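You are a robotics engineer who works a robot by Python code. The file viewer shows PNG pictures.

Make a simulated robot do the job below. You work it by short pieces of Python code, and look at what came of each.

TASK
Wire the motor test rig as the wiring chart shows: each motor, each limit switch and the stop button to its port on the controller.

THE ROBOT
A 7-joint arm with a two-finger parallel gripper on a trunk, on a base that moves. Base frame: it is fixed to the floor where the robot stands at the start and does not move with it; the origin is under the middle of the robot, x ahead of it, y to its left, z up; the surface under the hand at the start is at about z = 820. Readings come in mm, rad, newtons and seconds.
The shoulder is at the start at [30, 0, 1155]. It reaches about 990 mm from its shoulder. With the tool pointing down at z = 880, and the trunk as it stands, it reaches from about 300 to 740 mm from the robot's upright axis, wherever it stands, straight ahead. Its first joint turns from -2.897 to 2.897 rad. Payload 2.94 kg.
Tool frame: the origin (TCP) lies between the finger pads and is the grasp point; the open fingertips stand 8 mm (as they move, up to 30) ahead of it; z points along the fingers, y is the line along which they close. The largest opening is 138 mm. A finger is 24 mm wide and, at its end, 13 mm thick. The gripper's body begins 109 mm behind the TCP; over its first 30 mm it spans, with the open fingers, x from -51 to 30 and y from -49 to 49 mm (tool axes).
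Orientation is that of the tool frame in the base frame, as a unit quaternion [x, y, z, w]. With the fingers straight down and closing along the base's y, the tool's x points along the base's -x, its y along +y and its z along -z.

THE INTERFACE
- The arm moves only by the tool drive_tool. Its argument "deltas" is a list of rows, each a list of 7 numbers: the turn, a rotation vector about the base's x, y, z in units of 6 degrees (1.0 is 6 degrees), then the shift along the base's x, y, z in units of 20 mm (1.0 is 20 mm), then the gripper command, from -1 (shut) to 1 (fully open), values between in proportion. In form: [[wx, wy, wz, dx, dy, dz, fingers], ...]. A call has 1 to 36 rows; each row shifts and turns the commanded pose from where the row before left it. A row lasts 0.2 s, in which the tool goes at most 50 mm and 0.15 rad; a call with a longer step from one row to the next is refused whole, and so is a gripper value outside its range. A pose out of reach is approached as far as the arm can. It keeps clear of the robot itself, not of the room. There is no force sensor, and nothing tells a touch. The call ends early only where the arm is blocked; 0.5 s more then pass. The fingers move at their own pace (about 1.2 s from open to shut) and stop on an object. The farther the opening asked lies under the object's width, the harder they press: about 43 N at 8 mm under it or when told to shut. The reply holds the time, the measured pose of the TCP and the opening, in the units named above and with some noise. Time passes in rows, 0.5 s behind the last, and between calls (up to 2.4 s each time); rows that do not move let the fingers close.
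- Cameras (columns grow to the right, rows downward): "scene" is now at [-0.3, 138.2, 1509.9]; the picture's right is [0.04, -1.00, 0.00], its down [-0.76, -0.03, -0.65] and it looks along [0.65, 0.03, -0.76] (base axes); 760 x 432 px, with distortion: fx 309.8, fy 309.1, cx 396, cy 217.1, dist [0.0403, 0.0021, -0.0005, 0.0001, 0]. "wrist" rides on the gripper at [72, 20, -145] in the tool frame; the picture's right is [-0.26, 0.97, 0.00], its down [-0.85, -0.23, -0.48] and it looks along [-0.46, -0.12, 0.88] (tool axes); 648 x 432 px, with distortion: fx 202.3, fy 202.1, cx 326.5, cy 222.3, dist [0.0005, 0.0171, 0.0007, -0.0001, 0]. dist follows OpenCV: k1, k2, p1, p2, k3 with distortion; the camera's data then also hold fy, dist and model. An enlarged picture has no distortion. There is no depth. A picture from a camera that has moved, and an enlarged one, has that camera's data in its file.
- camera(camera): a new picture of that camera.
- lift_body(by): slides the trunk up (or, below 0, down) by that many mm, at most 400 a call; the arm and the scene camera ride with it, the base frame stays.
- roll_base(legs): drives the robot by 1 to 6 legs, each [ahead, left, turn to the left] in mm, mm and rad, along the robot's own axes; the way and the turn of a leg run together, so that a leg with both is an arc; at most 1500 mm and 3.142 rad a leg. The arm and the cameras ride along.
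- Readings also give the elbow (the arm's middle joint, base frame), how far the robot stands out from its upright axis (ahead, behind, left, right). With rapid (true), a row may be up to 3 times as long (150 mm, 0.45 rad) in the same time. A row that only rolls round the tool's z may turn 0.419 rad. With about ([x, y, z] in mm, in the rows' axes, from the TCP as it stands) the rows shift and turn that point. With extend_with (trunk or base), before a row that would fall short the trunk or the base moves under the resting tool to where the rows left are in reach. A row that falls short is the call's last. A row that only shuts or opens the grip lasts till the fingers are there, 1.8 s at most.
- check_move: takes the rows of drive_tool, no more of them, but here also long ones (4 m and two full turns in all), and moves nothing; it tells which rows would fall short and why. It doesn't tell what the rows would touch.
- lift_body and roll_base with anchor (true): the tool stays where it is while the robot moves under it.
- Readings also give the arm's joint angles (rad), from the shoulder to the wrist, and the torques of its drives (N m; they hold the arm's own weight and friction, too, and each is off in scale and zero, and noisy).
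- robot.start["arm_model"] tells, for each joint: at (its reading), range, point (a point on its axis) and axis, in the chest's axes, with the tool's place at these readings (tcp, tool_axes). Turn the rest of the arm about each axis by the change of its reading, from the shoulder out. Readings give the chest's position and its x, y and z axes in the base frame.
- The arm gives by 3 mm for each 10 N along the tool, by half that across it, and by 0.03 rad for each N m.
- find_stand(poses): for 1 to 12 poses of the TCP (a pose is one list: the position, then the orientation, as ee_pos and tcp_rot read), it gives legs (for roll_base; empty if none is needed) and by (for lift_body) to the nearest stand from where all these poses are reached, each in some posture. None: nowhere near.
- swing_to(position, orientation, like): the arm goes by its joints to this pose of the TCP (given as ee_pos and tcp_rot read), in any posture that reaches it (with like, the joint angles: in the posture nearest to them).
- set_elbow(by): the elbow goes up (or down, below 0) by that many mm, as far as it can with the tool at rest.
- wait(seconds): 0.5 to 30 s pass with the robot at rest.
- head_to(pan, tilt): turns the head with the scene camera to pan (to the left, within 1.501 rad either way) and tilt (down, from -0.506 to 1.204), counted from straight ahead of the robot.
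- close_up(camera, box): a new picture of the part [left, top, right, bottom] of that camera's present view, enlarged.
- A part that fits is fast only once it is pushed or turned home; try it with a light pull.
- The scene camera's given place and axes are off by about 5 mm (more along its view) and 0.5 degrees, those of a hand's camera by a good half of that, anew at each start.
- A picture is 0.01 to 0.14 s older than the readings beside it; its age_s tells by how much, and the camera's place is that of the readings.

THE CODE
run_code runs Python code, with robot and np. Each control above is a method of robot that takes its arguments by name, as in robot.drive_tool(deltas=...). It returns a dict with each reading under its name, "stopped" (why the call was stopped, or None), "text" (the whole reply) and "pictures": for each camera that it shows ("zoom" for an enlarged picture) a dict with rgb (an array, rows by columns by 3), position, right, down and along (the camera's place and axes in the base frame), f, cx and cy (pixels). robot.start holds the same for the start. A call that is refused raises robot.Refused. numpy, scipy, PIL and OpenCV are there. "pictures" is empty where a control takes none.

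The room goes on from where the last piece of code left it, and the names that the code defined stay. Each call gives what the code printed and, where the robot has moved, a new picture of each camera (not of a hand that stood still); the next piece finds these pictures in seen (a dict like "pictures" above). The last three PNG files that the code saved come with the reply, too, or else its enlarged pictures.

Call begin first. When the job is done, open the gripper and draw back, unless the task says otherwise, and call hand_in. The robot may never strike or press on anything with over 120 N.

Request:
begin()

```text
The code runs in /workdir/runs/start0.
t: 0.0
ee_pos: [420.6, 103.0, 1155.7]
tcp_rot: [0.0, 1.0, 0.0, -0.001]
gripper_width: 138.2
joint angles: [-0.447, 0.079, -0.199, 1.831, 0.017, 1.234, 0.243]
joint torques: [-0.46, -11.54, 0.04, -7.79, -0.07, 0.01, -0.03]
elbow: [87.9, 20.2, 1512.7]
trunk travel left (down, up): [-375.0, 79.0]
robot x, y, heading: [1.4, 2.0, -0.003]
stands out: [471.0, 283.0, 283.0, 283.0]
chest position: [-0.4, 0.1, 1155.3]
chest axes: [[1.0, 0.0, 0.0], [0.0, 1.0, 0.0], [0.0, 0.0, 1.0]]
head pan, tilt: [0.04, 0.864]
at 0 s; pictures: scene, wrist
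```

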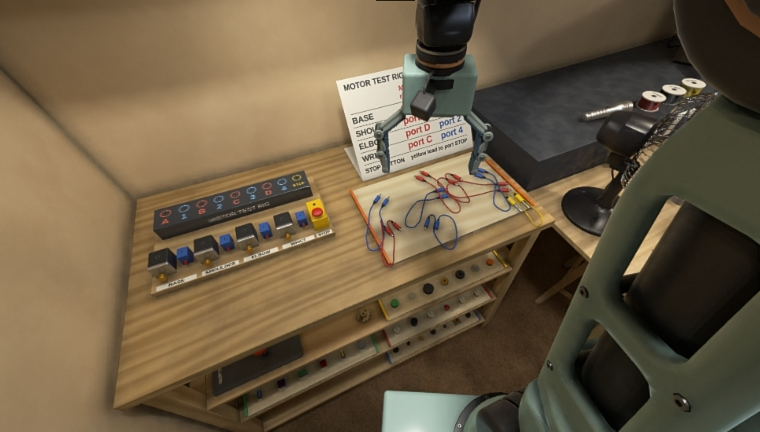

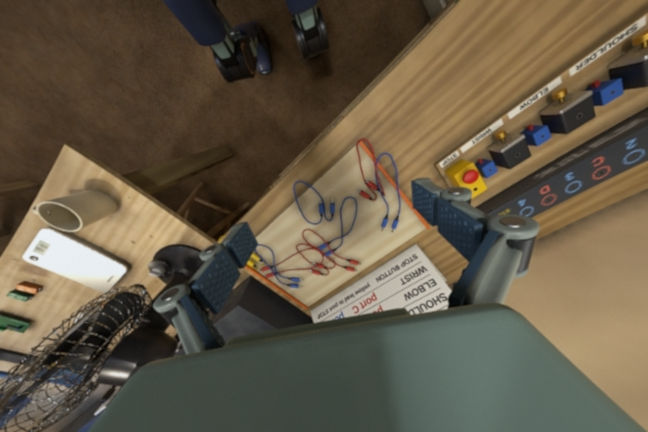

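```python
from PIL import Image
import os, json
print(os.getcwd())
def save(p,name):
    Image.fromarray(np.asarray(p['rgb']).astype(np.uint8)).save(name)
print({k:(v if k!='pictures' else list(v)) for k,v in robot.start.items() if k not in('text',)})
for k,p in robot.start['pictures'].items():
    print(k,{a:b for a,b in p.items() if a!='rgb'})
r=robot.close_up(camera='scene',box=[135,155,355,305]); save(r['pictures']['zoom'],'a.png'); print(r['pictures']['zoom']['rgb'].shape,{a:b for a,b in r['pictures']['zoom'].items() if a!='rgb'})
r=robot.close_up(camera='scene',box=[335,140,565,280]); save(r['pictures']['zoom'],'b.png')
r=robot.close_up(camera='scene',box=[325,55,505,185]); save(r['pictures']['zoom'],'c.png')
```

```text
/workdir/runs/start0
{'stopped': None, 't': 0.0, 'ee_pos': [420.6, 103.0, 1155.7], 'tcp_rot': [0.0, 1.0, 0.0, -0.001], 'gripper_width': 138.2, 'joint angles': [-0.447, 0.079, -0.199, 1.831, 0.017, 1.234, 0.243], 'joint torques': [-0.46, -11.54, 0.04, -7.79, -0.07, 0.01, -0.03], 'elbow': [87.9, 20.2, 1512.7], 'trunk travel left (down, up)': [-375.0, 79.0], 'robot x, y, heading': [1.4, 2.0, -0.003], 'stands out': [471.0, 283.0, 283.0, 283.0], 'chest position': [-0.4, 0.1, 1155.3], 'chest axes': [[1.0, 0.0, 0.0], [0.0, 1.0, 0.0], [0.0, 0.0, 1.0]], 'head pan, tilt': [0.04, 0.864], 'pictures': ['scene', 'wrist'], 'arm_model': {'at': [-0.4475, 0.07837, -0.19967, 1.83102, 0.01658, 1.23377, 0.24295], 'range': [[-2.86234, 2.86234], [-1.46608, 2.05949], [-2.56563, 2.56563], [0.03491, 2.56563], [-2.86234, 2.86234], [-2.00713, 2.00713], [-3.00197, 3.00197]], 'point': [[30.0, 0.0, -140.0], [30.0, 0.0, 0.0], [37.6, 3.7, 107.7], [88.5, 20.6, 356.3], [201.9, 49.3, 351.5], [419.9, 103.3, 272.8], [419.9, 103.3, 202.8]], 'axis': [[0.0, 0.0, -1.0], [-0.4327, 0.9015,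 0.0], [0.0707, 0.0339, 0.9969], [-0.2459, 0.9692, -0.0155], [0.916, 0.2271, -0.3308], [-0.2406, 0.9706, 0.0002], [-0.0001, 0.0002, -1.0]], 'slides': [False, False, False, False, False, False, False], 'tcp': [419.9, 103.4, 0.8], 'tool_axes': [[-1.0, -0.0001, 0.0001], [-0.0001, 1.0, 0.0002], [-0.0001, 0.0002, -1.0]]}}
scene {'position': array([-3.0000e-01,  1.3820e+02,  1.5099e+03]), 'right': array([ 0.0398, -0.9992,  0.    ]), 'down': array([-0.7599, -0.0303, -0.6493]), 'along': array([ 0.6488,  0.0259, -0.7605]), 'f': 309.8, 'cx': 396.0, 'cy': 217.1, 'fy': 309.1, 'dist': array([ 0.0403,  0.0021, -0.0005,  0.0001,  0.    ]), 'model': 'radial', 'age_s': 0.051}
wrist {'position': array([ 347.7,  122.7, 1301.1]), 'right': array([0.261 , 0.9653, 0.0013]), 'down': array([ 0.8486, -0.2301,  0.4762]), 'along': array([ 0.4601, -0.1232, -0.8793]), 'f': 202.3, 'cx': 326.5, 'cy': 222.3, 'fy': 202.1, 'dist': array([ 0.0005,  0.0171,  0.0007, -0.0001,  0.    ]), 'model': 'radial', 'age_s': 0.03}
(434, 760, 3) {'position': array([-3.0000e-01,  1.3820e+02,  1.5099e+03]), 'right': array([ 0.0398, -0.9992,  0.    ]), 'down': array([-0.7599, -0.0303, -0.6493]), 'along': array([ 0.6488,  0.0259, -0.7605]), 'f': 897.9, 'cx': 807.0, 'cy': 179.8, 'age_s': 0.051}
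at 0 s; pictures: a.png, b.png, c.png
```

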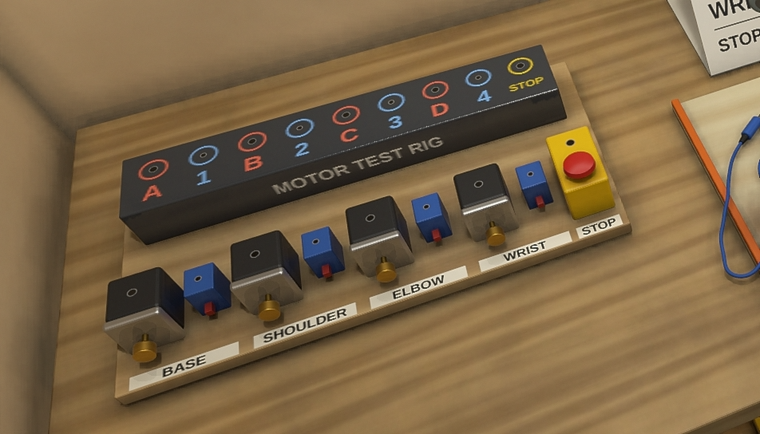

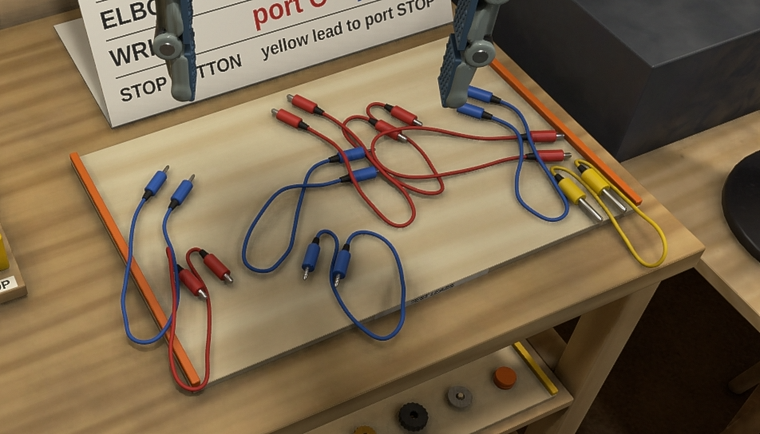

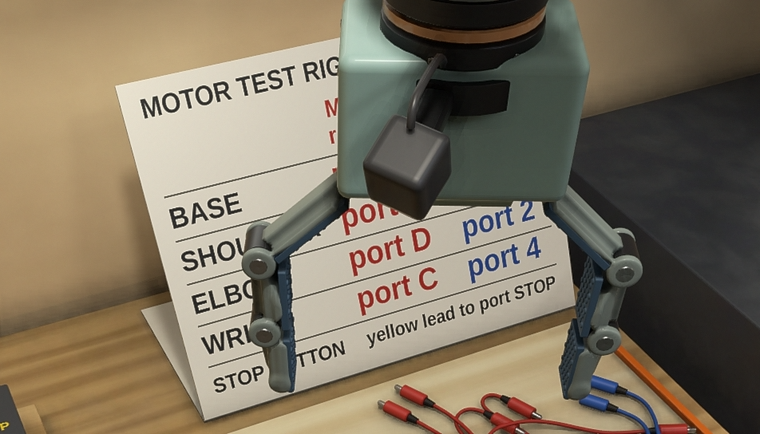

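```python
import cv2
from scipy.spatial.transform import Rotation as Rot
np.set_printoptions(precision=1,suppress=True,linewidth=160)
def ray(p,uv):
    uv=np.asarray(uv,float)
    K=np.array([[p['f'],0,p['cx']],[0,p.get('fy',p['f']),p['cy']],[0,0,1]])
    if 'dist' in p and p['dist'] is not None:
        n=cv2.undistortPoints(uv.reshape(1,1,2),K,np.asarray(p['dist'],float)).ravel()
    else:
        n=np.array([(uv[0]-K[0,2])/K[0,0],(uv[1]-K[1,2])/K[1,1]])
    d=n[0]*np.asarray(p['right'])+n[1]*np.asarray(p['down'])+np.asarray(p['along'])
    return np.asarray(p['position'],float),d/np.linalg.norm(d)
def onz(p,uv,z):
    o,d=ray(p,uv); return o+d*(z-o[2])/d[2]
def proj(p,X):
    X=np.asarray(X,float).reshape(-1,3)
    R=np.array([p['right'],p['down'],p['along']])
    c=(X-np.asarray(p['position']))@R.T
    K=np.array([[p['f'],0,p['cx']],[0,p.get('fy',p['f']),p['cy']],[0,0,1]])
    D=np.asarray(p['dist'],float) if 'dist' in p else np.zeros(5)
    uv,_=cv2.projectPoints(c,np.zeros(3),np.zeros(3),K,D)
    uv=uv.reshape(-1,2)
    return uv[0] if len(uv)==1 else uv
def tri(obs):
    A=np.zeros((3,3));b=np.zeros(3);rs=[]
    for p,uv in obs:
        o,d=ray(p,uv);M=np.eye(3)-np.outer(d,d);A+=M;b+=M@o;rs.append((o,M))
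    X=np.linalg.solve(A,b)
    return X,[float(np.linalg.norm(M@(X-o))) for o,M in rs]
S0=robot.start['pictures']['scene']
for n,uv in dict(tableNL=(113,407),tableFL=(136,198),tableNR=(555,222),rigNL=(152,296),rigNR=(337,233),trayNL=(390,268),trayFL=(349,191),trayNR=(535,205),trayFR=(482,152),chartL=(362,180),chartR=(473,150),box=(527,187)).items():
    print(n,onz(S0,uv,820))
for n,uv in dict(A=(166,213),STOP=(297,177),base=(159,262),stop=(314,204)).items():
    print(n,onz(S0,uv,870))
```

```text
tableNL [100.9 670.1 820. ]
tableFL [632.3 944.7 820. ]
tableNR [ 587.8 -293.2  820. ]
rigNL [320.7 725.4 820. ]
rigNR [523.  324.5 820. ]
trayNL [415.7 170.2 820. ]
trayFL [690.7 314.  820. ]
trayNR [ 652.6 -253.5  820. ]
trayFR [ 904.5 -131.   820. ]
chartL [743.  278.7 820. ]
chartR [ 914.9 -100.7  820. ]
box [ 730.2 -247.8  820. ]
A [535.2 778.2 870. ]
STOP [694.  466.9 870. ]
base [383.1 714.7 870. ]
stop [584.9 392.1 870. ]
at 0 s; pictures: none, as the robot has not moved
```

```python
def pic(cam):
    return robot.camera(camera=cam)['pictures'][cam]
ims=[]
looks={}
for pan,tilt in [(1.3,1.0),(-1.2,0.9),(0.45,1.15),(0.45,0.3)]:
    robot.head_to(pan=pan,tilt=tilt); p=pic('scene'); looks[(pan,tilt)]=p; ims.append(p['rgb'])
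Image.fromarray(np.vstack([np.hstack(ims[:2]),np.hstack(ims[2:])]).astype(np.uint8)).save('a.png')
r=robot.head_to(pan=0.45,tilt=0.8); print(r['text'])
```

```text
t: 9.5
ee_pos: [420.6, 103.0, 1155.7]
tcp_rot: [0.0, 1.0, 0.0, -0.001]
gripper_width: 138.2
joint angles: [-0.447, 0.079, -0.199, 1.831, 0.017, 1.234, 0.243]
joint torques: [-0.5, -11.52, 0.13, -7.86, -0.04, -0.01, -0.01]
elbow: [88.1, 19.8, 1511.4]
trunk travel left (down, up): [-375.0, 79.0]
robot x, y, heading: [1.4, 2.0, -0.003]
stands out: [471.0, 283.0, 284.0, 283.0]
chest position: [-0.4, 0.1, 1155.3]
chest axes: [[1.0, 0.0, 0.0], [0.0, 1.0, 0.0], [0.0, 0.0, 1.0]]
head pan, tilt: [0.45, 0.799]
at 10 s; pictures: scene, wrist, a.png
```

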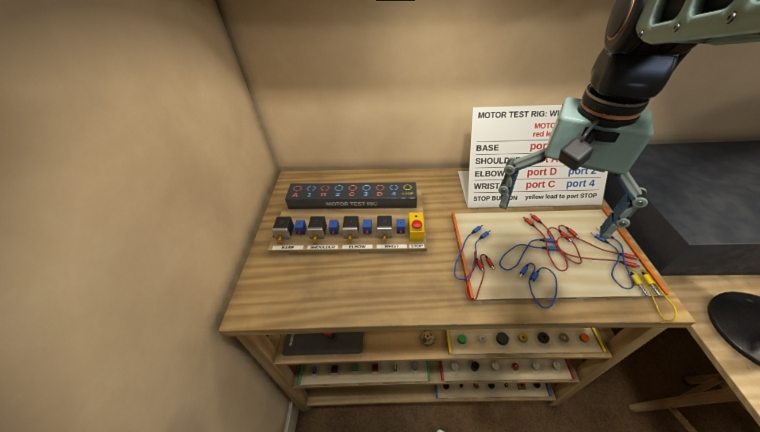

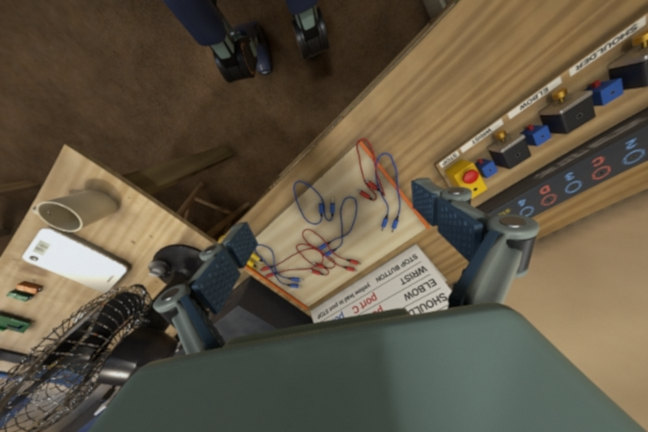

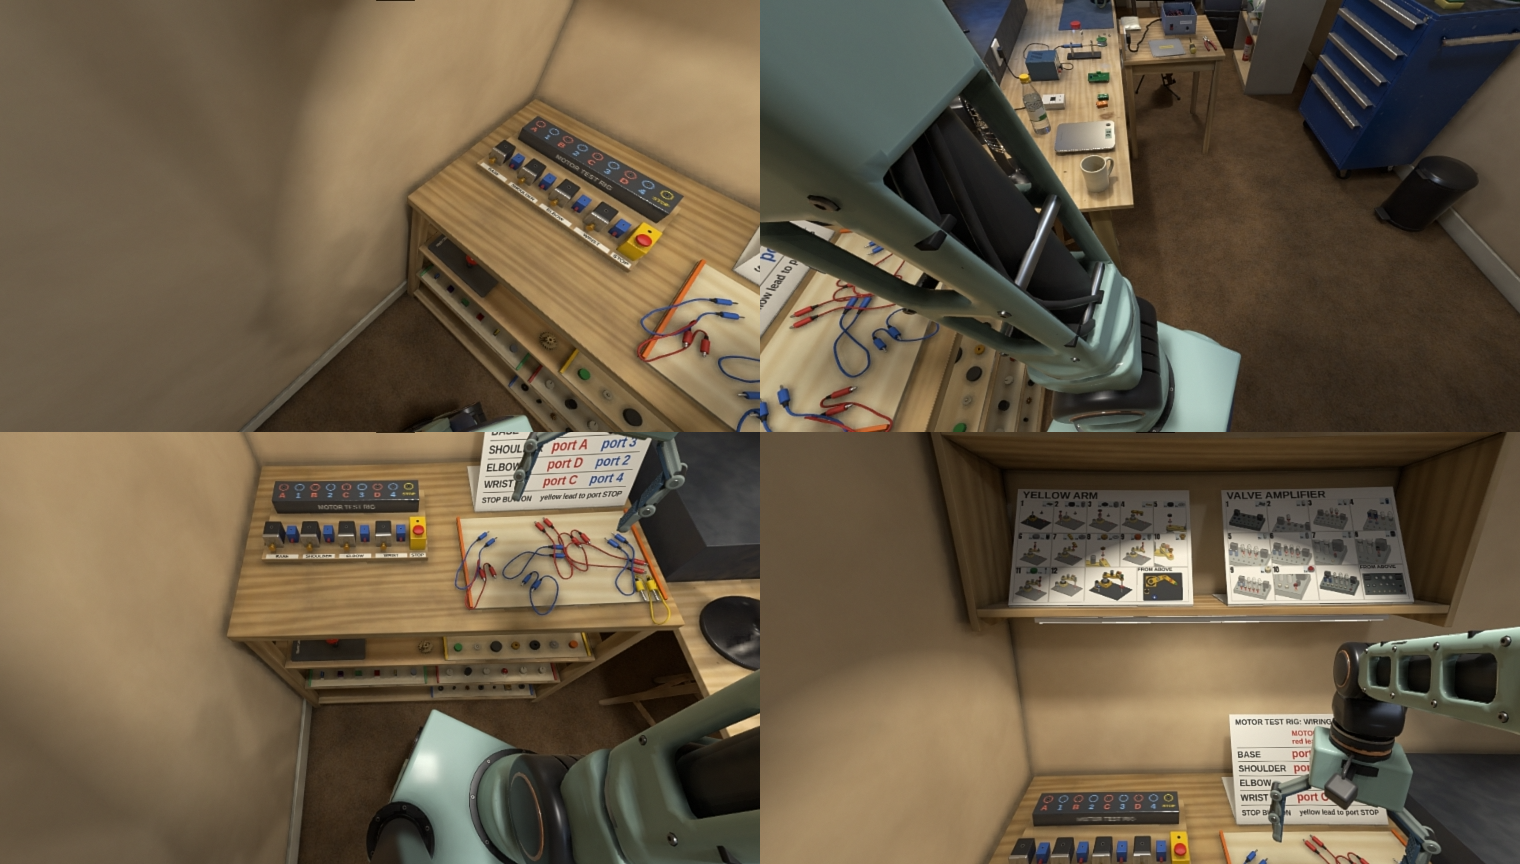

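```python
r=robot.roll_base(legs=[[0,0,0.47]]); print(r['text'])
r=robot.head_to(pan=-0.3,tilt=0.7)
p=pic('scene'); save(p,'a.png')
c=proj(p,[840,90,930]); print(c)
r=robot.close_up(camera='scene',box=[int(c[0]-110),int(c[1]-70),int(c[0]+110),int(c[1]+70)]); save(r['pictures']['zoom'],'b.png')
```

```text
t: 11.2
ee_pos: [325.9, 285.0, 1154.2]
tcp_rot: [-0.236, 0.972, -0.001, 0.0]
gripper_width: 138.2
joint angles: [-0.449, 0.079, -0.199, 1.831, 0.014, 1.234, 0.246]
joint torques: [0.02, -12.2, -0.27, -7.62, 0.01, -0.08, -0.06]
elbow: [66.4, 60.2, 1509.9]
trunk travel left (down, up): [-375.0, 79.0]
robot x, y, heading: [-2.1, 0.2, 0.47]
stands out: [471.0, 283.0, 284.0, 283.0]
chest position: [-0.5, 0.2, 1155.3]
chest axes: [[0.8891, 0.4576, 0.0001], [-0.4576, 0.8891, -0.0001], [-0.0001, 0.0, 1.0]]
head pan, tilt: [0.45, 0.799]
[443.8 185. ]
at 13 s; pictures: scene, wrist, a.png, b.png
```

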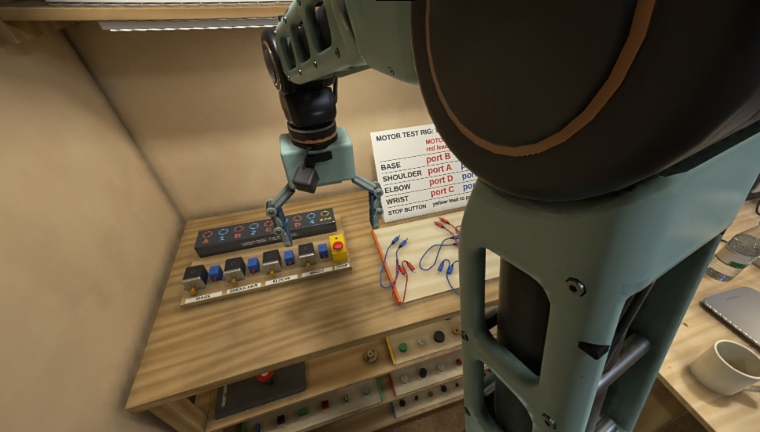

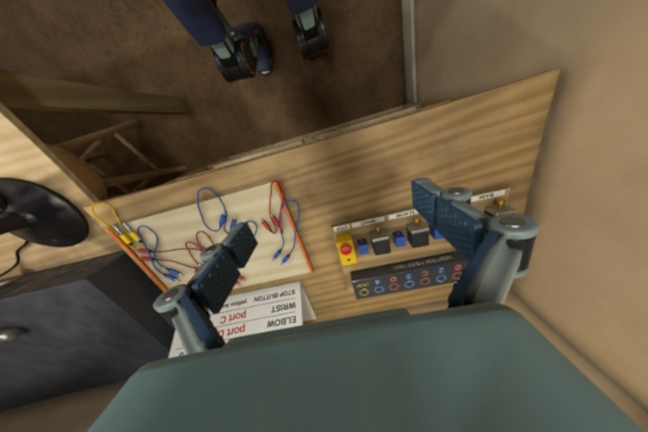

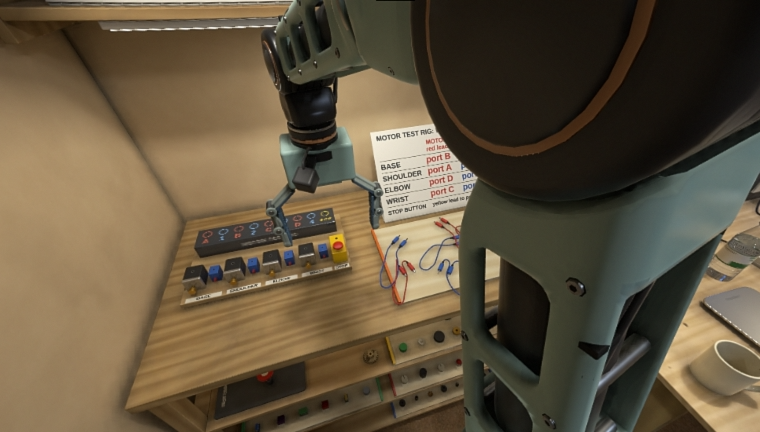

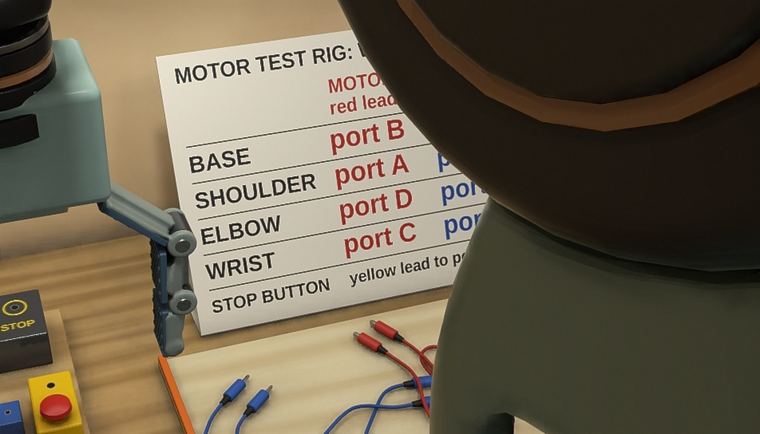

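```python
import time
TH=0.468
RT=Rot.from_rotvec([0,0,TH]).as_matrix()   # table->base
def toT(p): return np.asarray(p,float)@RT
def toB(p): return np.asarray(p,float)@RT.T
def unit(v): v=np.asarray(v,float); return v/np.linalg.norm(v)
ST={}
def upd(r):
    if 'ee_pos' in r:
        ST['r']=r; ST['p']=toT(r['ee_pos']); ST['R']=RT.T@Rot.from_quat(r['tcp_rot']).as_matrix(); ST['w']=r['gripper_width']
        ST['q']=np.array(r['joint angles']); ST['tau']=np.array(r['joint torques'])
    return r
def camT(p):
    p=dict(p)
    for k in('position','right','down','along'): p[k]=toT(p[k])
    return p
def pic(cam):
    r=upd(robot.camera(camera=cam)); p=camT(r['pictures'][cam]); p['tp']=ST['p'].copy(); p['tR']=ST['R'].copy(); p['cam']=cam; return p
def zoom(cam,box):
    r=upd(robot.close_up(camera=cam,box=[int(round(b)) for b in box])); p=camT(r['pictures']['zoom']); p['tp']=ST['p'].copy(); p['tR']=ST['R'].copy(); p['cam']=cam; return p
def ori(yaw,tilt,camside):
    """tool z leans by tilt (deg) from straight down toward heading yaw (deg, table frame). camside +1: camera on the upper/forward side, -1: on the lower/rear side"""
    y=np.radians(yaw);t=np.radians(tilt);h=np.array([np.cos(y),np.sin(y),0]);Z=np.array([0,0,1.])
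    z=-Z*np.cos(t)+h*np.sin(t); s=h*np.cos(t)+Z*np.sin(t); x=camside*s
    return np.column_stack([x,np.cross(z,x),z])
def g_of(w): return float(np.clip(w/138.2*2-1,-1,1))
ST['g']=1.0
def rows_to(p0,R0,p1,R1,g,step=25,rstep=0.1,ease=True,rv=None):
    d=np.asarray(p1,float)-p0
    if rv is None: rv=Rot.from_matrix(R1@R0.T).as_rotvec()
    n=int(max(1,np.ceil(max(np.linalg.norm(d)/step,np.linalg.norm(rv)/rstep))))
    w=np.ones(n)
    if ease and n>=3: w=np.r_[0.35,0.7,np.ones(n-2),0.65,0.3]
    w=w/w.sum()
    return [list(toB(rv*k)/np.radians(6))+list(toB(d*k)/20)+[g] for k in w]
def drive(rows,**kw):
    r=None
    for i in range(0,len(rows),36):
        r=upd(robot.drive_tool(deltas=[[float(x) for x in a] for a in rows[i:i+36]],**kw))
        if r['stopped']: print('STOPPED',r['stopped']); break
    return r
def err(p,R): return np.asarray(p)-ST['p'], np.degrees(Rot.from_matrix(R@ST['R'].T).as_rotvec())
def go(p=None,R=None,w=None,step=25,rstep=0.1,chk=True,verbose=True):
    p=ST['p'].copy() if p is None else np.asarray(p,float); R=ST['R'].copy() if R is None else R
    if w is not None: ST['g']=g_of(w)
    rows=rows_to(ST['p'],ST['R'],p,R,ST['g'],step,rstep)
    r=drive(rows)
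    e=err(p,R)
    if verbose: print('at',ST['p'],'err',np.round(e[0],1),np.round(e[1],1),'w',ST['w'],'q',np.round(ST['q'],2).tolist())
    return r
def check(p,R,p0=None,R0=None):
    rows=rows_to(ST['p'],ST['R'],p,R,ST['g'],step=45,rstep=0.14,ease=False)
    return robot.check_move(deltas=[[float(x) for x in a] for a in rows])['text']
r=upd(robot.wait(seconds=0.5)); print(ST['p'],ST['R'])
print(robot.camera(camera='wrist').keys())
print(check([480,-230,1050],ori(0,15,-1)))
print(check([480,-230,1050],ori(0,15,1)))
```

```text
[ 419.6  106.9 1154.2] [[-1. -0.  0.]
 [-0.  1. -0.]
 [-0. -0. -1.]]
dict_keys(['stopped', 'text', 'taken', 'pictures'])
every row is in reach
every row is in reach
at 13 s; pictures: scene, wrist
```

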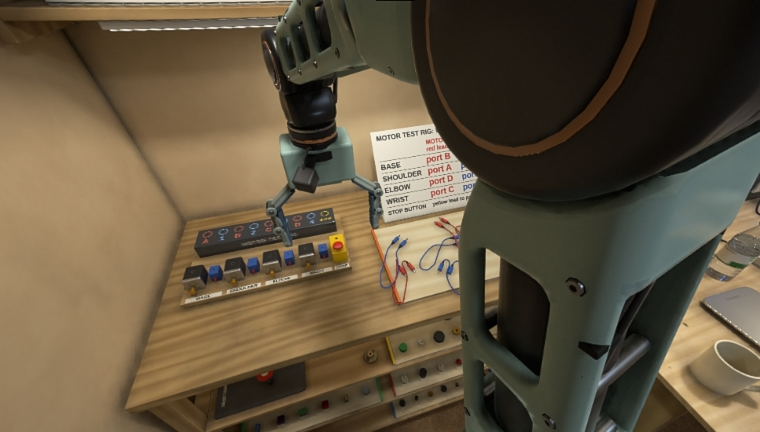

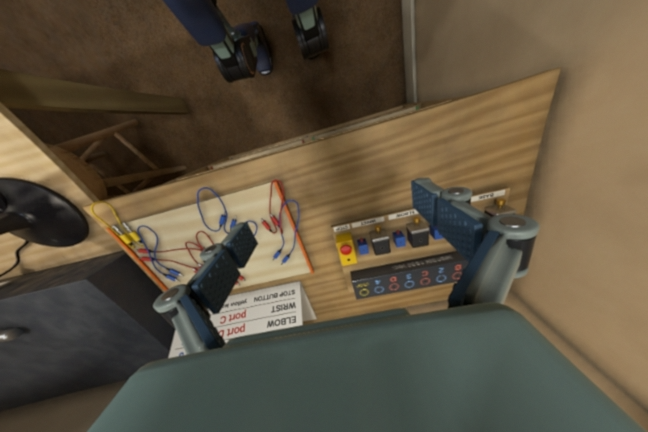

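```python
go([560,-230,1030],ori(0,45,-1))
r=robot.camera(camera='wrist'); print(r['taken'],r['text'])
p=pic('wrist'); c=proj(p,[830,-280,920]); print(c)
z=zoom('wrist',[c[0]-110,c[1]-75,c[0]+110,c[1]+75]); Image.fromarray(z['rgb'][::-1,::-1].astype(np.uint8)).save('a.png')
print(np.round((p['position']-ST['p'])@ST['R'],2), [np.round(p[k]@ST['R'],4).tolist() for k in('right','down','along')])
```

```text
at [ 559.4 -230.4 1030. ] err [0.6 0.4 0. ] [ 0.  -0.   0.2] w 138.2 q [0.49, 0.38, -0.13, 2.1, 1.64, 0.45, -2.07]
 taken
[318.5 211.6]
[  72.5   20.5 -146.2] [[-0.2604, 0.9656, 0.0007], [-0.8483, -0.2285, -0.4775], [-0.461, -0.1249, 0.8786]]
at 17 s; pictures: scene, wrist, a.png
```

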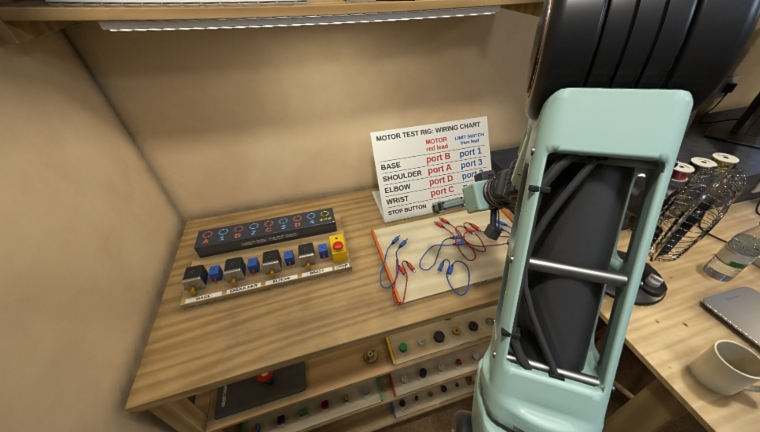

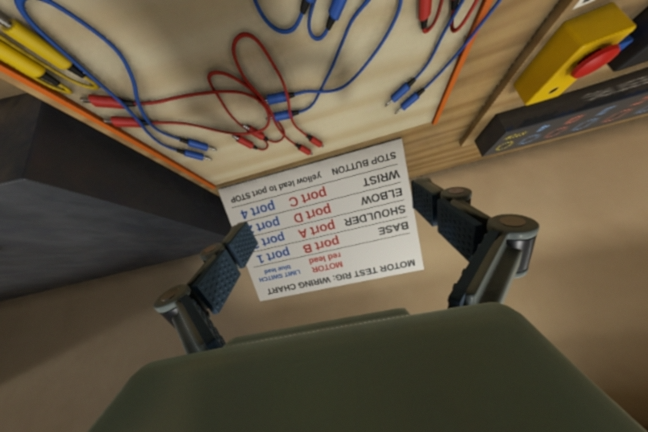

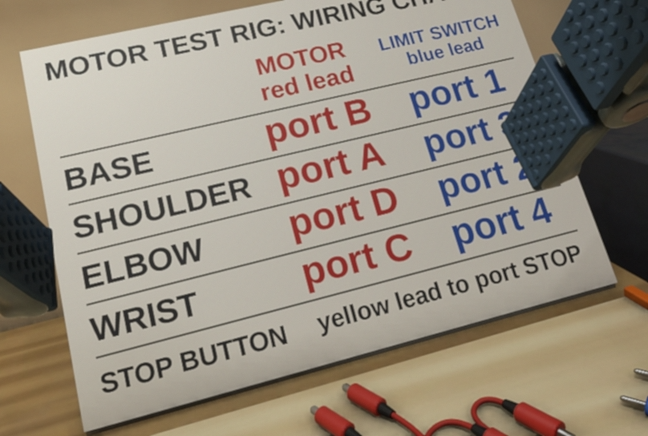

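```python
CP=np.array([72.4,20.2,-145.7]); 
def mount():
    a=[];b=[]
    for i in range(6):
        upd(robot.wait(seconds=0.5)); p=pic('wrist')
        a.append((p['position']-ST['p'])@ST['R']); b.append(np.array([p[k]@ST['R'] for k in('right','down','along')]))
        print(ST['r']['ee_pos'],ST['r']['tcp_rot'],np.round(toB(p['position']),2).tolist(),np.round(a[-1],2).tolist())
    return np.mean(a,0),np.mean(b,0)
go([560,-230,960],ori(0,0,-1))
CP,CR=mount(); print(CP.tolist(),CR.tolist())
def flip(p): return p['rgb'][::-1,::-1].astype(np.uint8)
p=pic('wrist'); Image.fromarray(flip(p)).resize((1296,864),Image.BICUBIC).save('a.png')
```

```text
at [ 559.3 -230.2  961.1] err [ 0.7  0.2 -1.1] [-0.2  0.3 -0.1] w 138.2 q [0.04, 0.82, -0.6, 1.42, 0.49, 1.05, -0.73]
[603.2, 46.6, 960.6] [-0.233, 0.972, 0.002, 0.002] [528.5, 31.2, 1105.9] [72.86, 20.57, -145.59]
[603.2, 46.5, 960.6] [-0.233, 0.972, 0.002, 0.002] [528.5, 31.1, 1105.9] [72.86, 20.57, -145.59]
[603.2, 46.5, 960.6] [-0.233, 0.972, 0.002, 0.002] [528.5, 31.1, 1105.9] [72.86, 20.57, -145.59]
[603.2, 46.5, 960.6] [-0.233, 0.972, 0.002, 0.002] [528.5, 31.1, 1105.9] [72.86, 20.57, -145.59]
[603.2, 46.5, 960.6] [-0.233, 0.972, 0.002, 0.002] [528.5, 31.1, 1105.9] [72.86, 20.57, -145.59]
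[603.2, 46.5, 960.6] [-0.233, 0.972, 0.002, 0.002] [528.5, 31.1, 1105.9] [72.86, 20.57, -145.59]
[72.8619282120268, 20.570900457520477, -145.59298565381593] [[-0.26251809469569204, 0.9649570721826691, 0.0009882205079801687], [-0.8514519439531596, -0.2311501909421426, -0.47066700599517614], [-0.4538859707571257, -0.12443897727011129, 0.8823523600689032]]
at 23 s; pictures: scene, wrist, a.png
```

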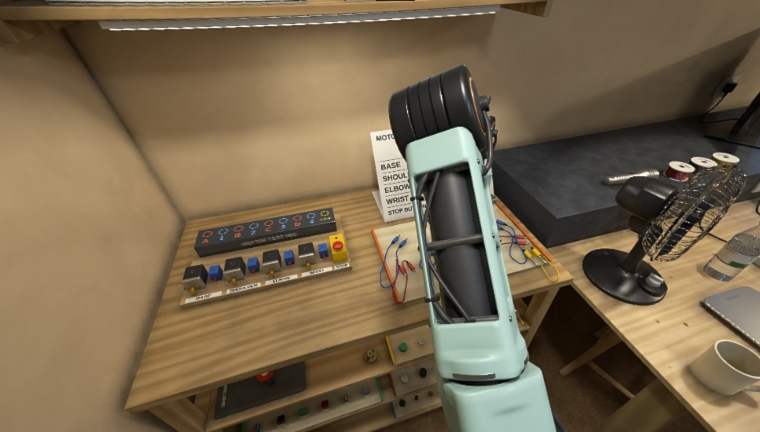

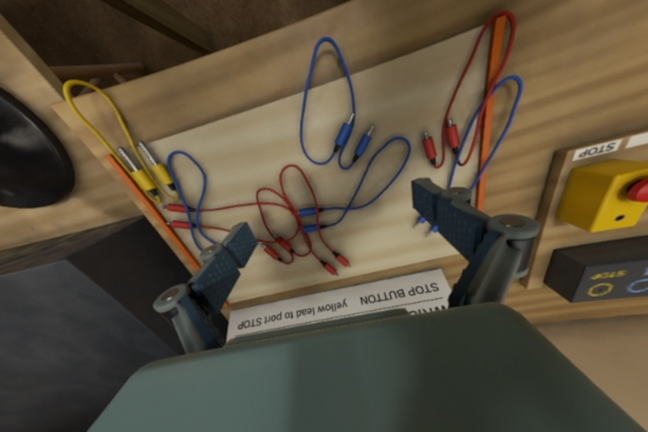

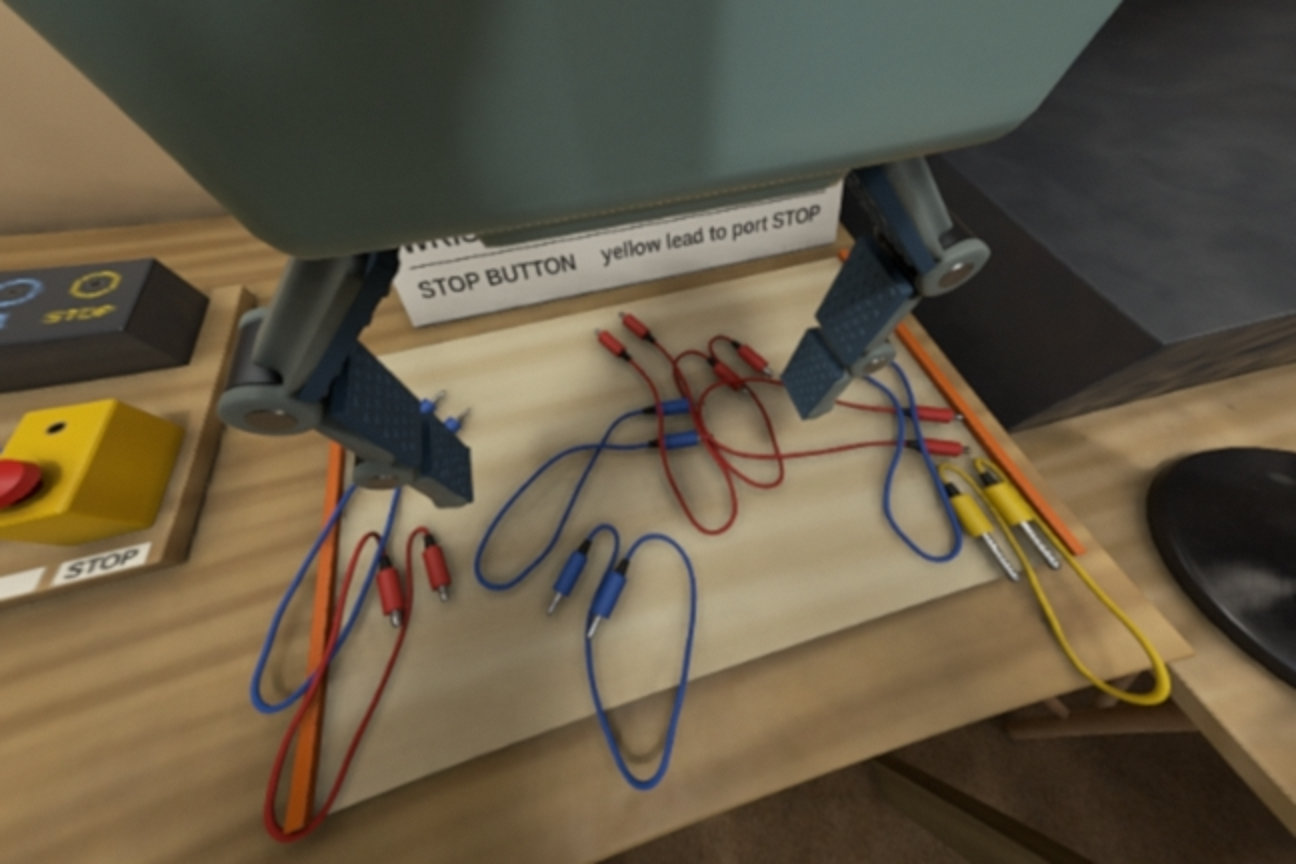

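```python
from PIL import ImageDraw
def ortho(p,z,xr,yr,s=3,grid=50,img=False):
    # up = +X', left = +Y'
    H=int((xr[1]-xr[0])*s);W=int((yr[1]-yr[0])*s)
    xs=xr[1]-(np.arange(H)+0.5)/s; ys=yr[1]-(np.arange(W)+0.5)/s
    X=np.stack(np.broadcast_arrays(xs[:,None],ys[None,:],np.full((1,1),float(z))),-1).reshape(-1,3)
    c=(X-p['position'])@np.array([p['right'],p['down'],p['along']]).T
    ok=c[:,2]>1; n=c[:,:2]/np.maximum(c[:,2:],1)
    if 'dist' in p:
        k1,k2,p1,p2,k3=p['dist']; r2=(n**2).sum(1); x,y=n.T; f=1+k1*r2+k2*r2**2+k3*r2**3
        n=np.c_[x*f+2*p1*x*y+p2*(r2+2*x*x),y*f+p1*(r2+2*y*y)+2*p2*x*y]
    u=np.where(ok,n[:,0]*p['f']+p['cx'],-9).reshape(H,W).astype(np.float32); v=(n[:,1]*p.get('fy',p['f'])+p['cy']).reshape(H,W).astype(np.float32)
    im=cv2.remap(np.asarray(p['rgb']).astype(np.uint8),u,v,cv2.INTER_CUBIC)
    if not grid: return im
    return addgrid(im,xr,yr,s,grid)
def addgrid(im,xr,yr,s,grid):
    H,W=im.shape[:2]
    I=Image.fromarray(im).convert('RGBA'); O=Image.new('RGBA',I.size,(0,0,0,0)); d=ImageDraw.Draw(O)
    for x in np.arange(np.ceil(xr[0]/grid)*grid,xr[1],grid):
        r=(xr[1]-x)*s-0.5; d.line([(0,r),(W,r)],fill=(0,255,255,70)); d.text((2,r+1),str(int(x)),fill=(0,255,0,255))
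    for y in np.arange(np.ceil(yr[0]/grid)*grid,yr[1],grid):
        c=(yr[1]-y)*s-0.5; d.line([(c,0),(c,H)],fill=(0,255,255,70)); d.text((c+2,2),str(int(y)),fill=(0,255,0,255))
    return np.asarray(Image.alpha_composite(I,O).convert('RGB'))
def sv(im,name): Image.fromarray(np.asarray(im).astype(np.uint8)).save(name)
z1=zoom('wrist',[40,0,560,330]); sv(ortho(z1,828,(380,800),(-580,20),s=2.4),'a.png')
s=pic('scene')
for n,uv,zz in [('t2 corner',(571,286),740),('t2 edge',(690,430),740),('fanbase',(625,277),745),('box',(522,198),860),('shelfL',(0,43),1500),('shelfR',(548,14),1500),('chartTL',(371,132),1040),('chartTR',(487,117),1040)]:
    print(n,onz(s,uv,zz))
S0T=camT(S0)
print('tableNR',tri([(S0T,(555,222)),(s,(573,279))]))
print('chartTL',tri([(S0T,(336,81)),(s,(371,132)),(p,(423,270))][:2]))
print('fan top',tri([(S0T,(622,112)),(s,(630,180))]))
print('box',tri([(S0T,(527,161)),(s,(534,213))]))
```

```text
t2 corner [ 420.4 -577.6  740. ]
t2 edge [  47.5 -547.9  740. ]
fanbase [ 400.8 -754.7  745. ]
box [ 724.7 -577.4  860. ]
shelfL [ 131.5  184.1 1500. ]
shelfR [ 144.8   -5.8 1500. ]
chartTL [1026.5 -108.6 1040. ]
chartTR [1022.8 -568.1 1040. ]
tableNR (array([ 380.4, -503.5,  846.8]), [1.4345641086447285, 1.4345641086448533])
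chartTL (array([ 999.5, -101.9, 1051.1]), [1.8189823009209158, 1.8189823009212132])
fan top (array([ 377.1, -492.3, 1175.8]), [4.949260305465065, 4.949260305465171])
box (array([ 373.1, -283.2, 1138.8]), [0.9154671870326954, 0.9154671870328622])
at 23 s; pictures: a.png
```

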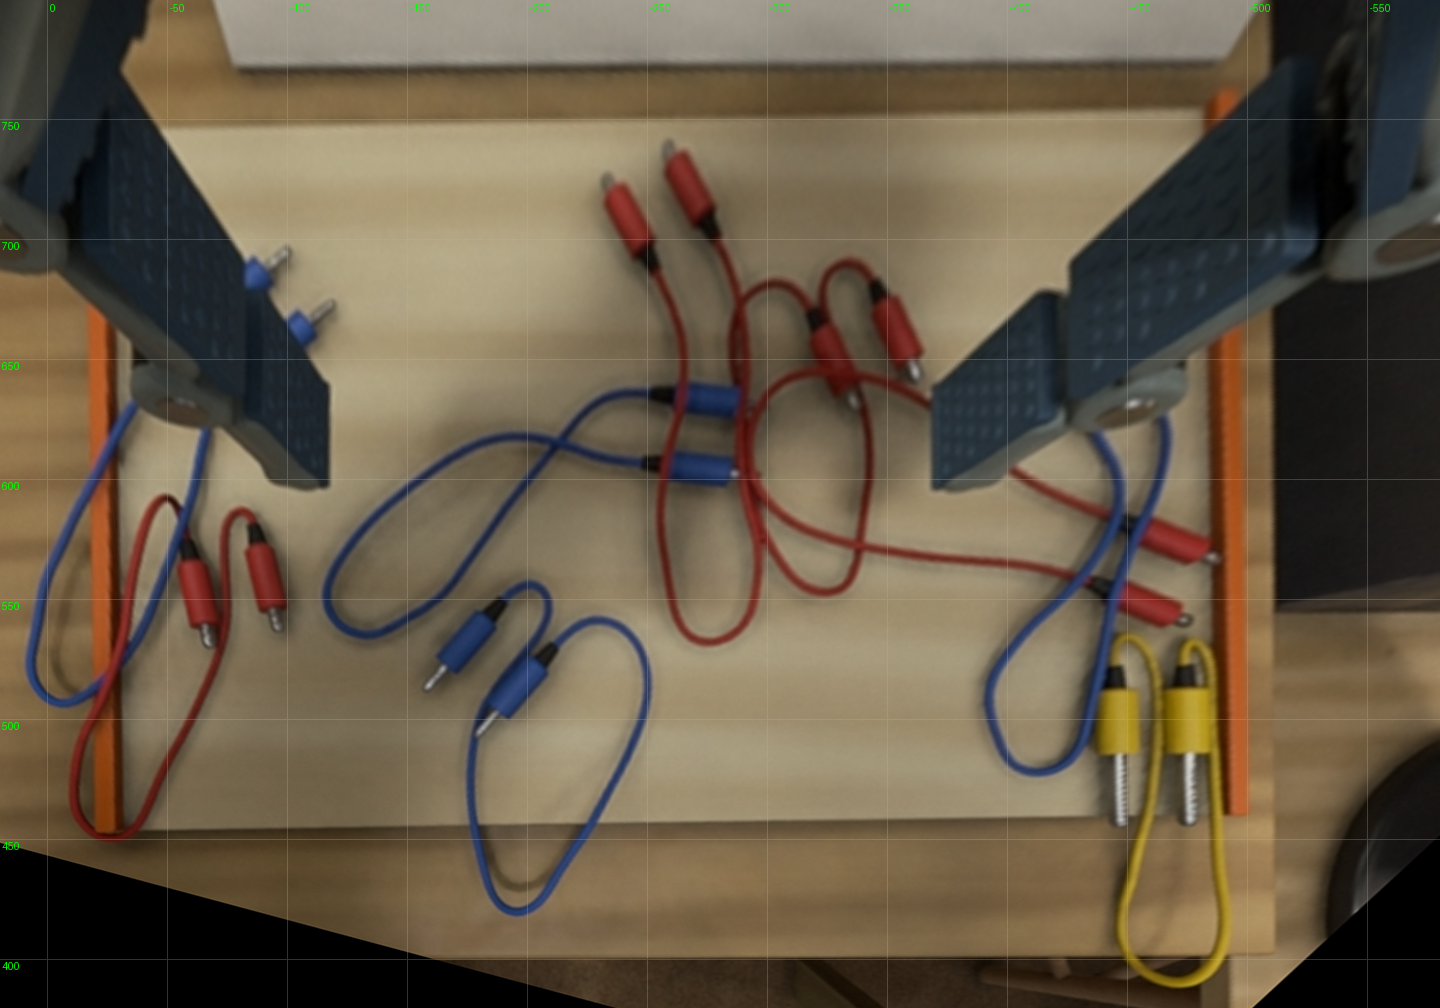

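```python
TRAY0=[p,z1]
def base_pose():
    x,y,h=ST['r']['robot x, y, heading']; return toT([x,y,0])[:2],h-TH
def base_to(X,Y,hd=0.0,anchor=False):
    b,h=base_pose(); d=np.array([X,Y])-b
    c,s=np.cos(h),np.sin(h); leg=[c*d[0]+s*d[1],-s*d[0]+c*d[1],0.0]
    legs=[leg]
    if abs(hd-h)>0.02: legs.append([0,0,hd-h])
    r=upd(robot.roll_base(legs=[[float(x) for x in l] for l in legs],**({'anchor':True} if anchor else {})))
    if r['stopped']: print('STOPPED',r['stopped'])
    print('base',base_pose(),'tcp',ST['p'])
def chest_z(): return ST['r']['chest position'][2]
def trunk_to(z,anchor=False):
    r=upd(robot.lift_body(by=float(z-chest_z()),**({'anchor':True} if anchor else {})))
    if r['stopped']: print('STOPPED',r['stopped'])
    print('chest',chest_z(),'tcp',ST['p'])
go([520,0,1020],ori(0,10,-1))
base_to(30,180)
upd(robot.head_to(pan=-0.05,tilt=0.75))
go([700,280,980],ori(0,15,-1))
p=pic('wrist'); Image.fromarray(flip(p)).resize((1296,864),Image.BICUBIC).save('a.png')
```

```text
at [ 519.8    1.1 1021.1] err [ 0.2 -1.1 -1.1] [ 0.3 -0.2  0.1] w 138.2 q [-0.56, 0.41, -0.68, 1.92, 0.38, 0.75, -0.31]
base (array([ 34.5, 179.9]), 0.0009999999999999454) tcp [ 551.   180.4 1019.7]
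at [702.3 279.7 979.1] err [-2.3  0.3  0.9] [-0.1 -0.2 -0. ] w 138.2 q [-0.51, 0.79, -0.55, 1.41, 0.49, 0.8, -0.14]
at 31 s; pictures: scene, wrist, a.png
```

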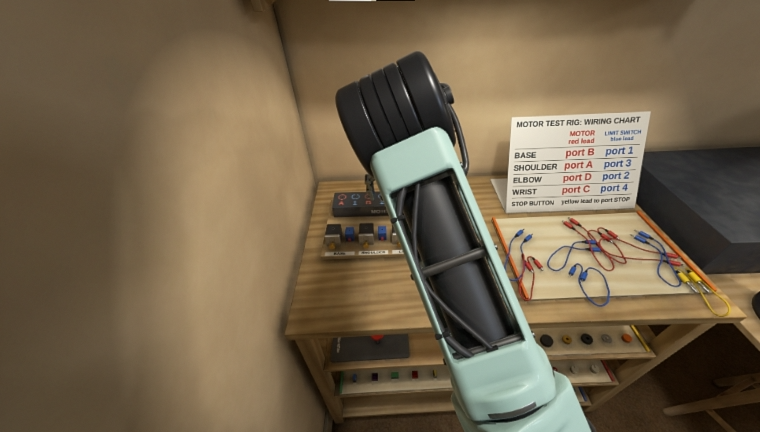

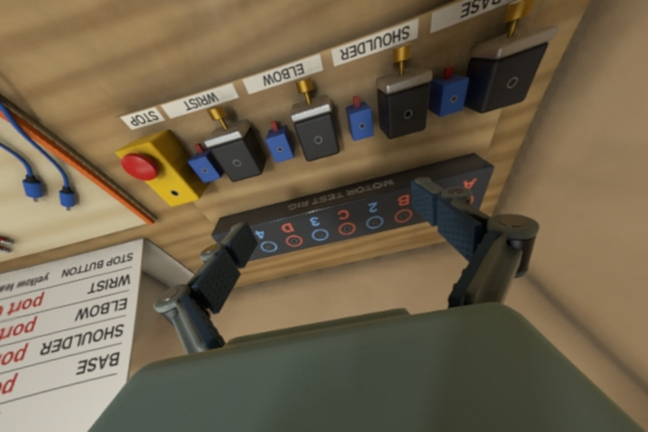

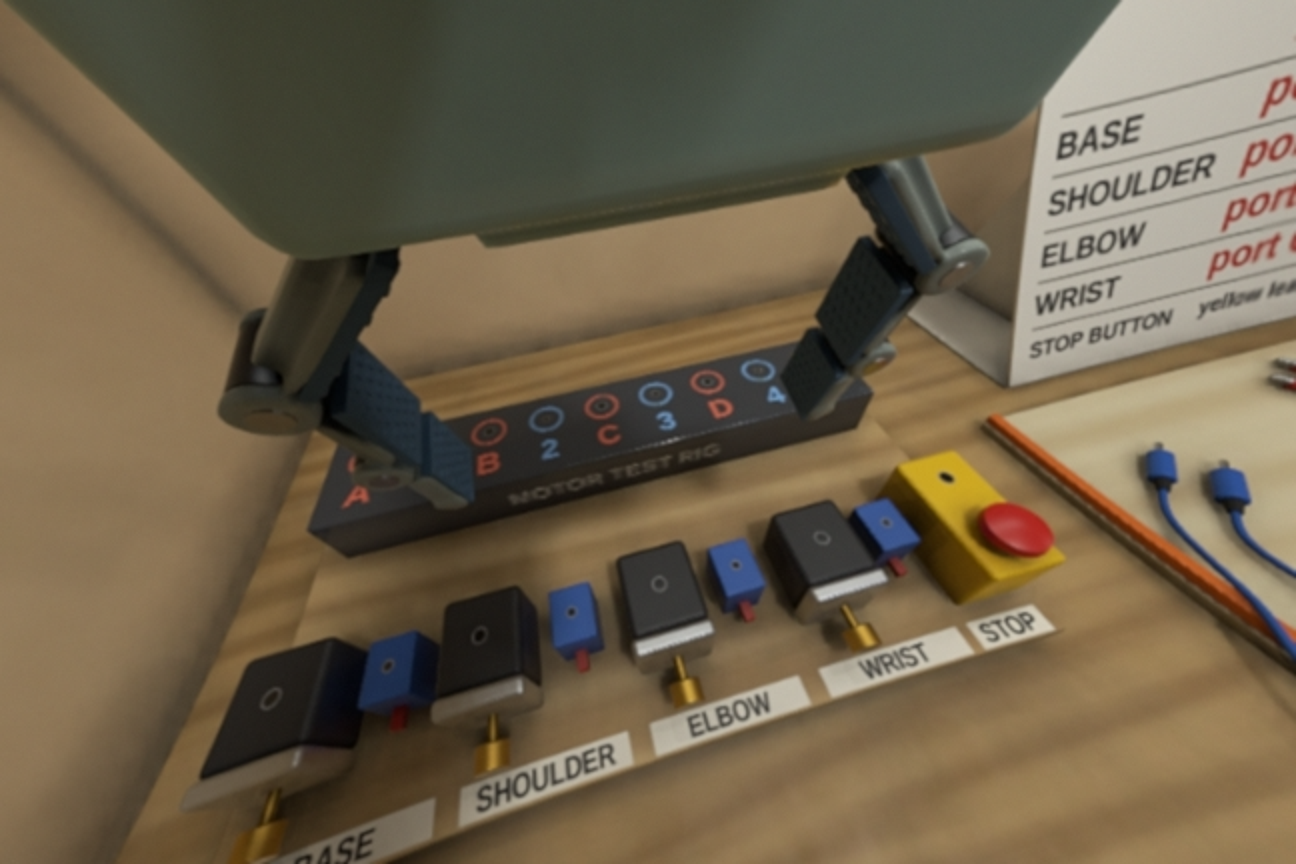

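```python
ZS=dict(S0T); ZS.pop('dist'); ZS.update(f=897.9,fy=897.9,cx=807.0,cy=179.8)
sc={'A':(153,169),'1':(203,156),'B':(252,141),'2':(299,128),'C':(346,115),'3':(391,103),'D':(436,90),'4':(479,78),'S':(520,66),'mB':(132,292),'sB':(201,279),'mS':(254,254),'sS':(316,241),'mE':(370,218),'sE':(425,207),'mW':(478,184),'sW':(531,174),'st':(570,143)}
wr={'B':(489,431),'2':(546,419),'C':(602,406),'3':(655,394),'D':(707,382),'4':(758,370),'mB':(270,698),'sB':(388,666),'mS':(479,636),'sS':(571,612),'mE':(659,583),'sE':(736,565),'mW':(821,538),'sW':(886,523),'st':(947,478)}
SK={}
for k,(u,v) in wr.items():
    X,e=tri([(ZS,sc[k]),(p,(647-(u-0.5)/2,431-(v-0.5)/2))]); SK[k]=X; print(k,X,np.round(e,1))
SK['1']=2*SK['B']-SK['2']; SK['A']=SK['B']-(SK['4']-SK['B'])*2/5; SK['S']=SK['4']+(SK['4']-SK['B'])/5
def zat(X,half=54,base=None,cam='wrist'):
    b=base if base is not None else pic(cam)
    c=proj(b,X); W,H=(648,432) if cam=='wrist' else (760,432)
    hw=half;hh=half*H/W
    c=np.clip(c,[hw,hh],[W-hw,H-hh])
    return zoom(cam,[c[0]-hw,c[1]-hh,c[0]+hw,c[1]+hh])
zs=[zat(X,54,p) for X in [(SK['mE']+SK['sS'])/2,(SK['st']+SK['sW'])/2,SK['C'],(SK['mS']+SK['sB'])/2]]
sv(np.vstack([np.hstack([flip(a) for a in zs[:2]]),np.hstack([flip(a) for a in zs[2:]])]),'a.png')
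print({k:v for k,v in zs[0].items() if k!='rgb'})
```

```text
B [839.9 375.9 860.2] [4.8 4.8]
2 [862.7 335.5 838.4] [2.7 2.7]
C [849.1 285.2 850.6] [1.3 1.3]
3 [839.9 239.  858.2] [0.6 0.6]
D [835.7 193.2 862. ] [0.6 0.6]
4 [830.7 148.8 866.5] [0.2 0.2]
mB [672.2 465.1 885.5] [4.7 4.7]
sB [675.2 420.8 871.8] [6. 6.]
mS [675.3 374.4 878.7] [5. 5.]
sS [681.2 329.4 862.2] [5.2 5.2]
mE [681.7 278.9 867.5] [4. 4.]
sE [682.1 231.6 858.9] [3.1 3.1]
mW [679.8 179.9 869. ] [2.9 2.9]
sW [680.9 131.8 859.2] [2.7 2.7]
st [691.5  87.6 873.7] [1.8 1.8]
{'position': array([ 593.5,  298.2, 1102. ]), 'right': array([0.3, 1. , 0.1]), 'down': array([ 0.7, -0.2,  0.7]), 'along': array([ 0.7, -0.1, -0.7]), 'f': 1213.4, 'cx': 266.8, 'cy': 742.0, 'age_s': 0.027, 'tp': array([702.3, 279.7, 979.1]), 'tR': array([[-1. , -0. ,  0.3],
       [ 0. ,  1. ,  0. ],
       [-0.3,  0. , -1. ]]), 'cam': 'wrist'}
at 31 s; pictures: a.png
```

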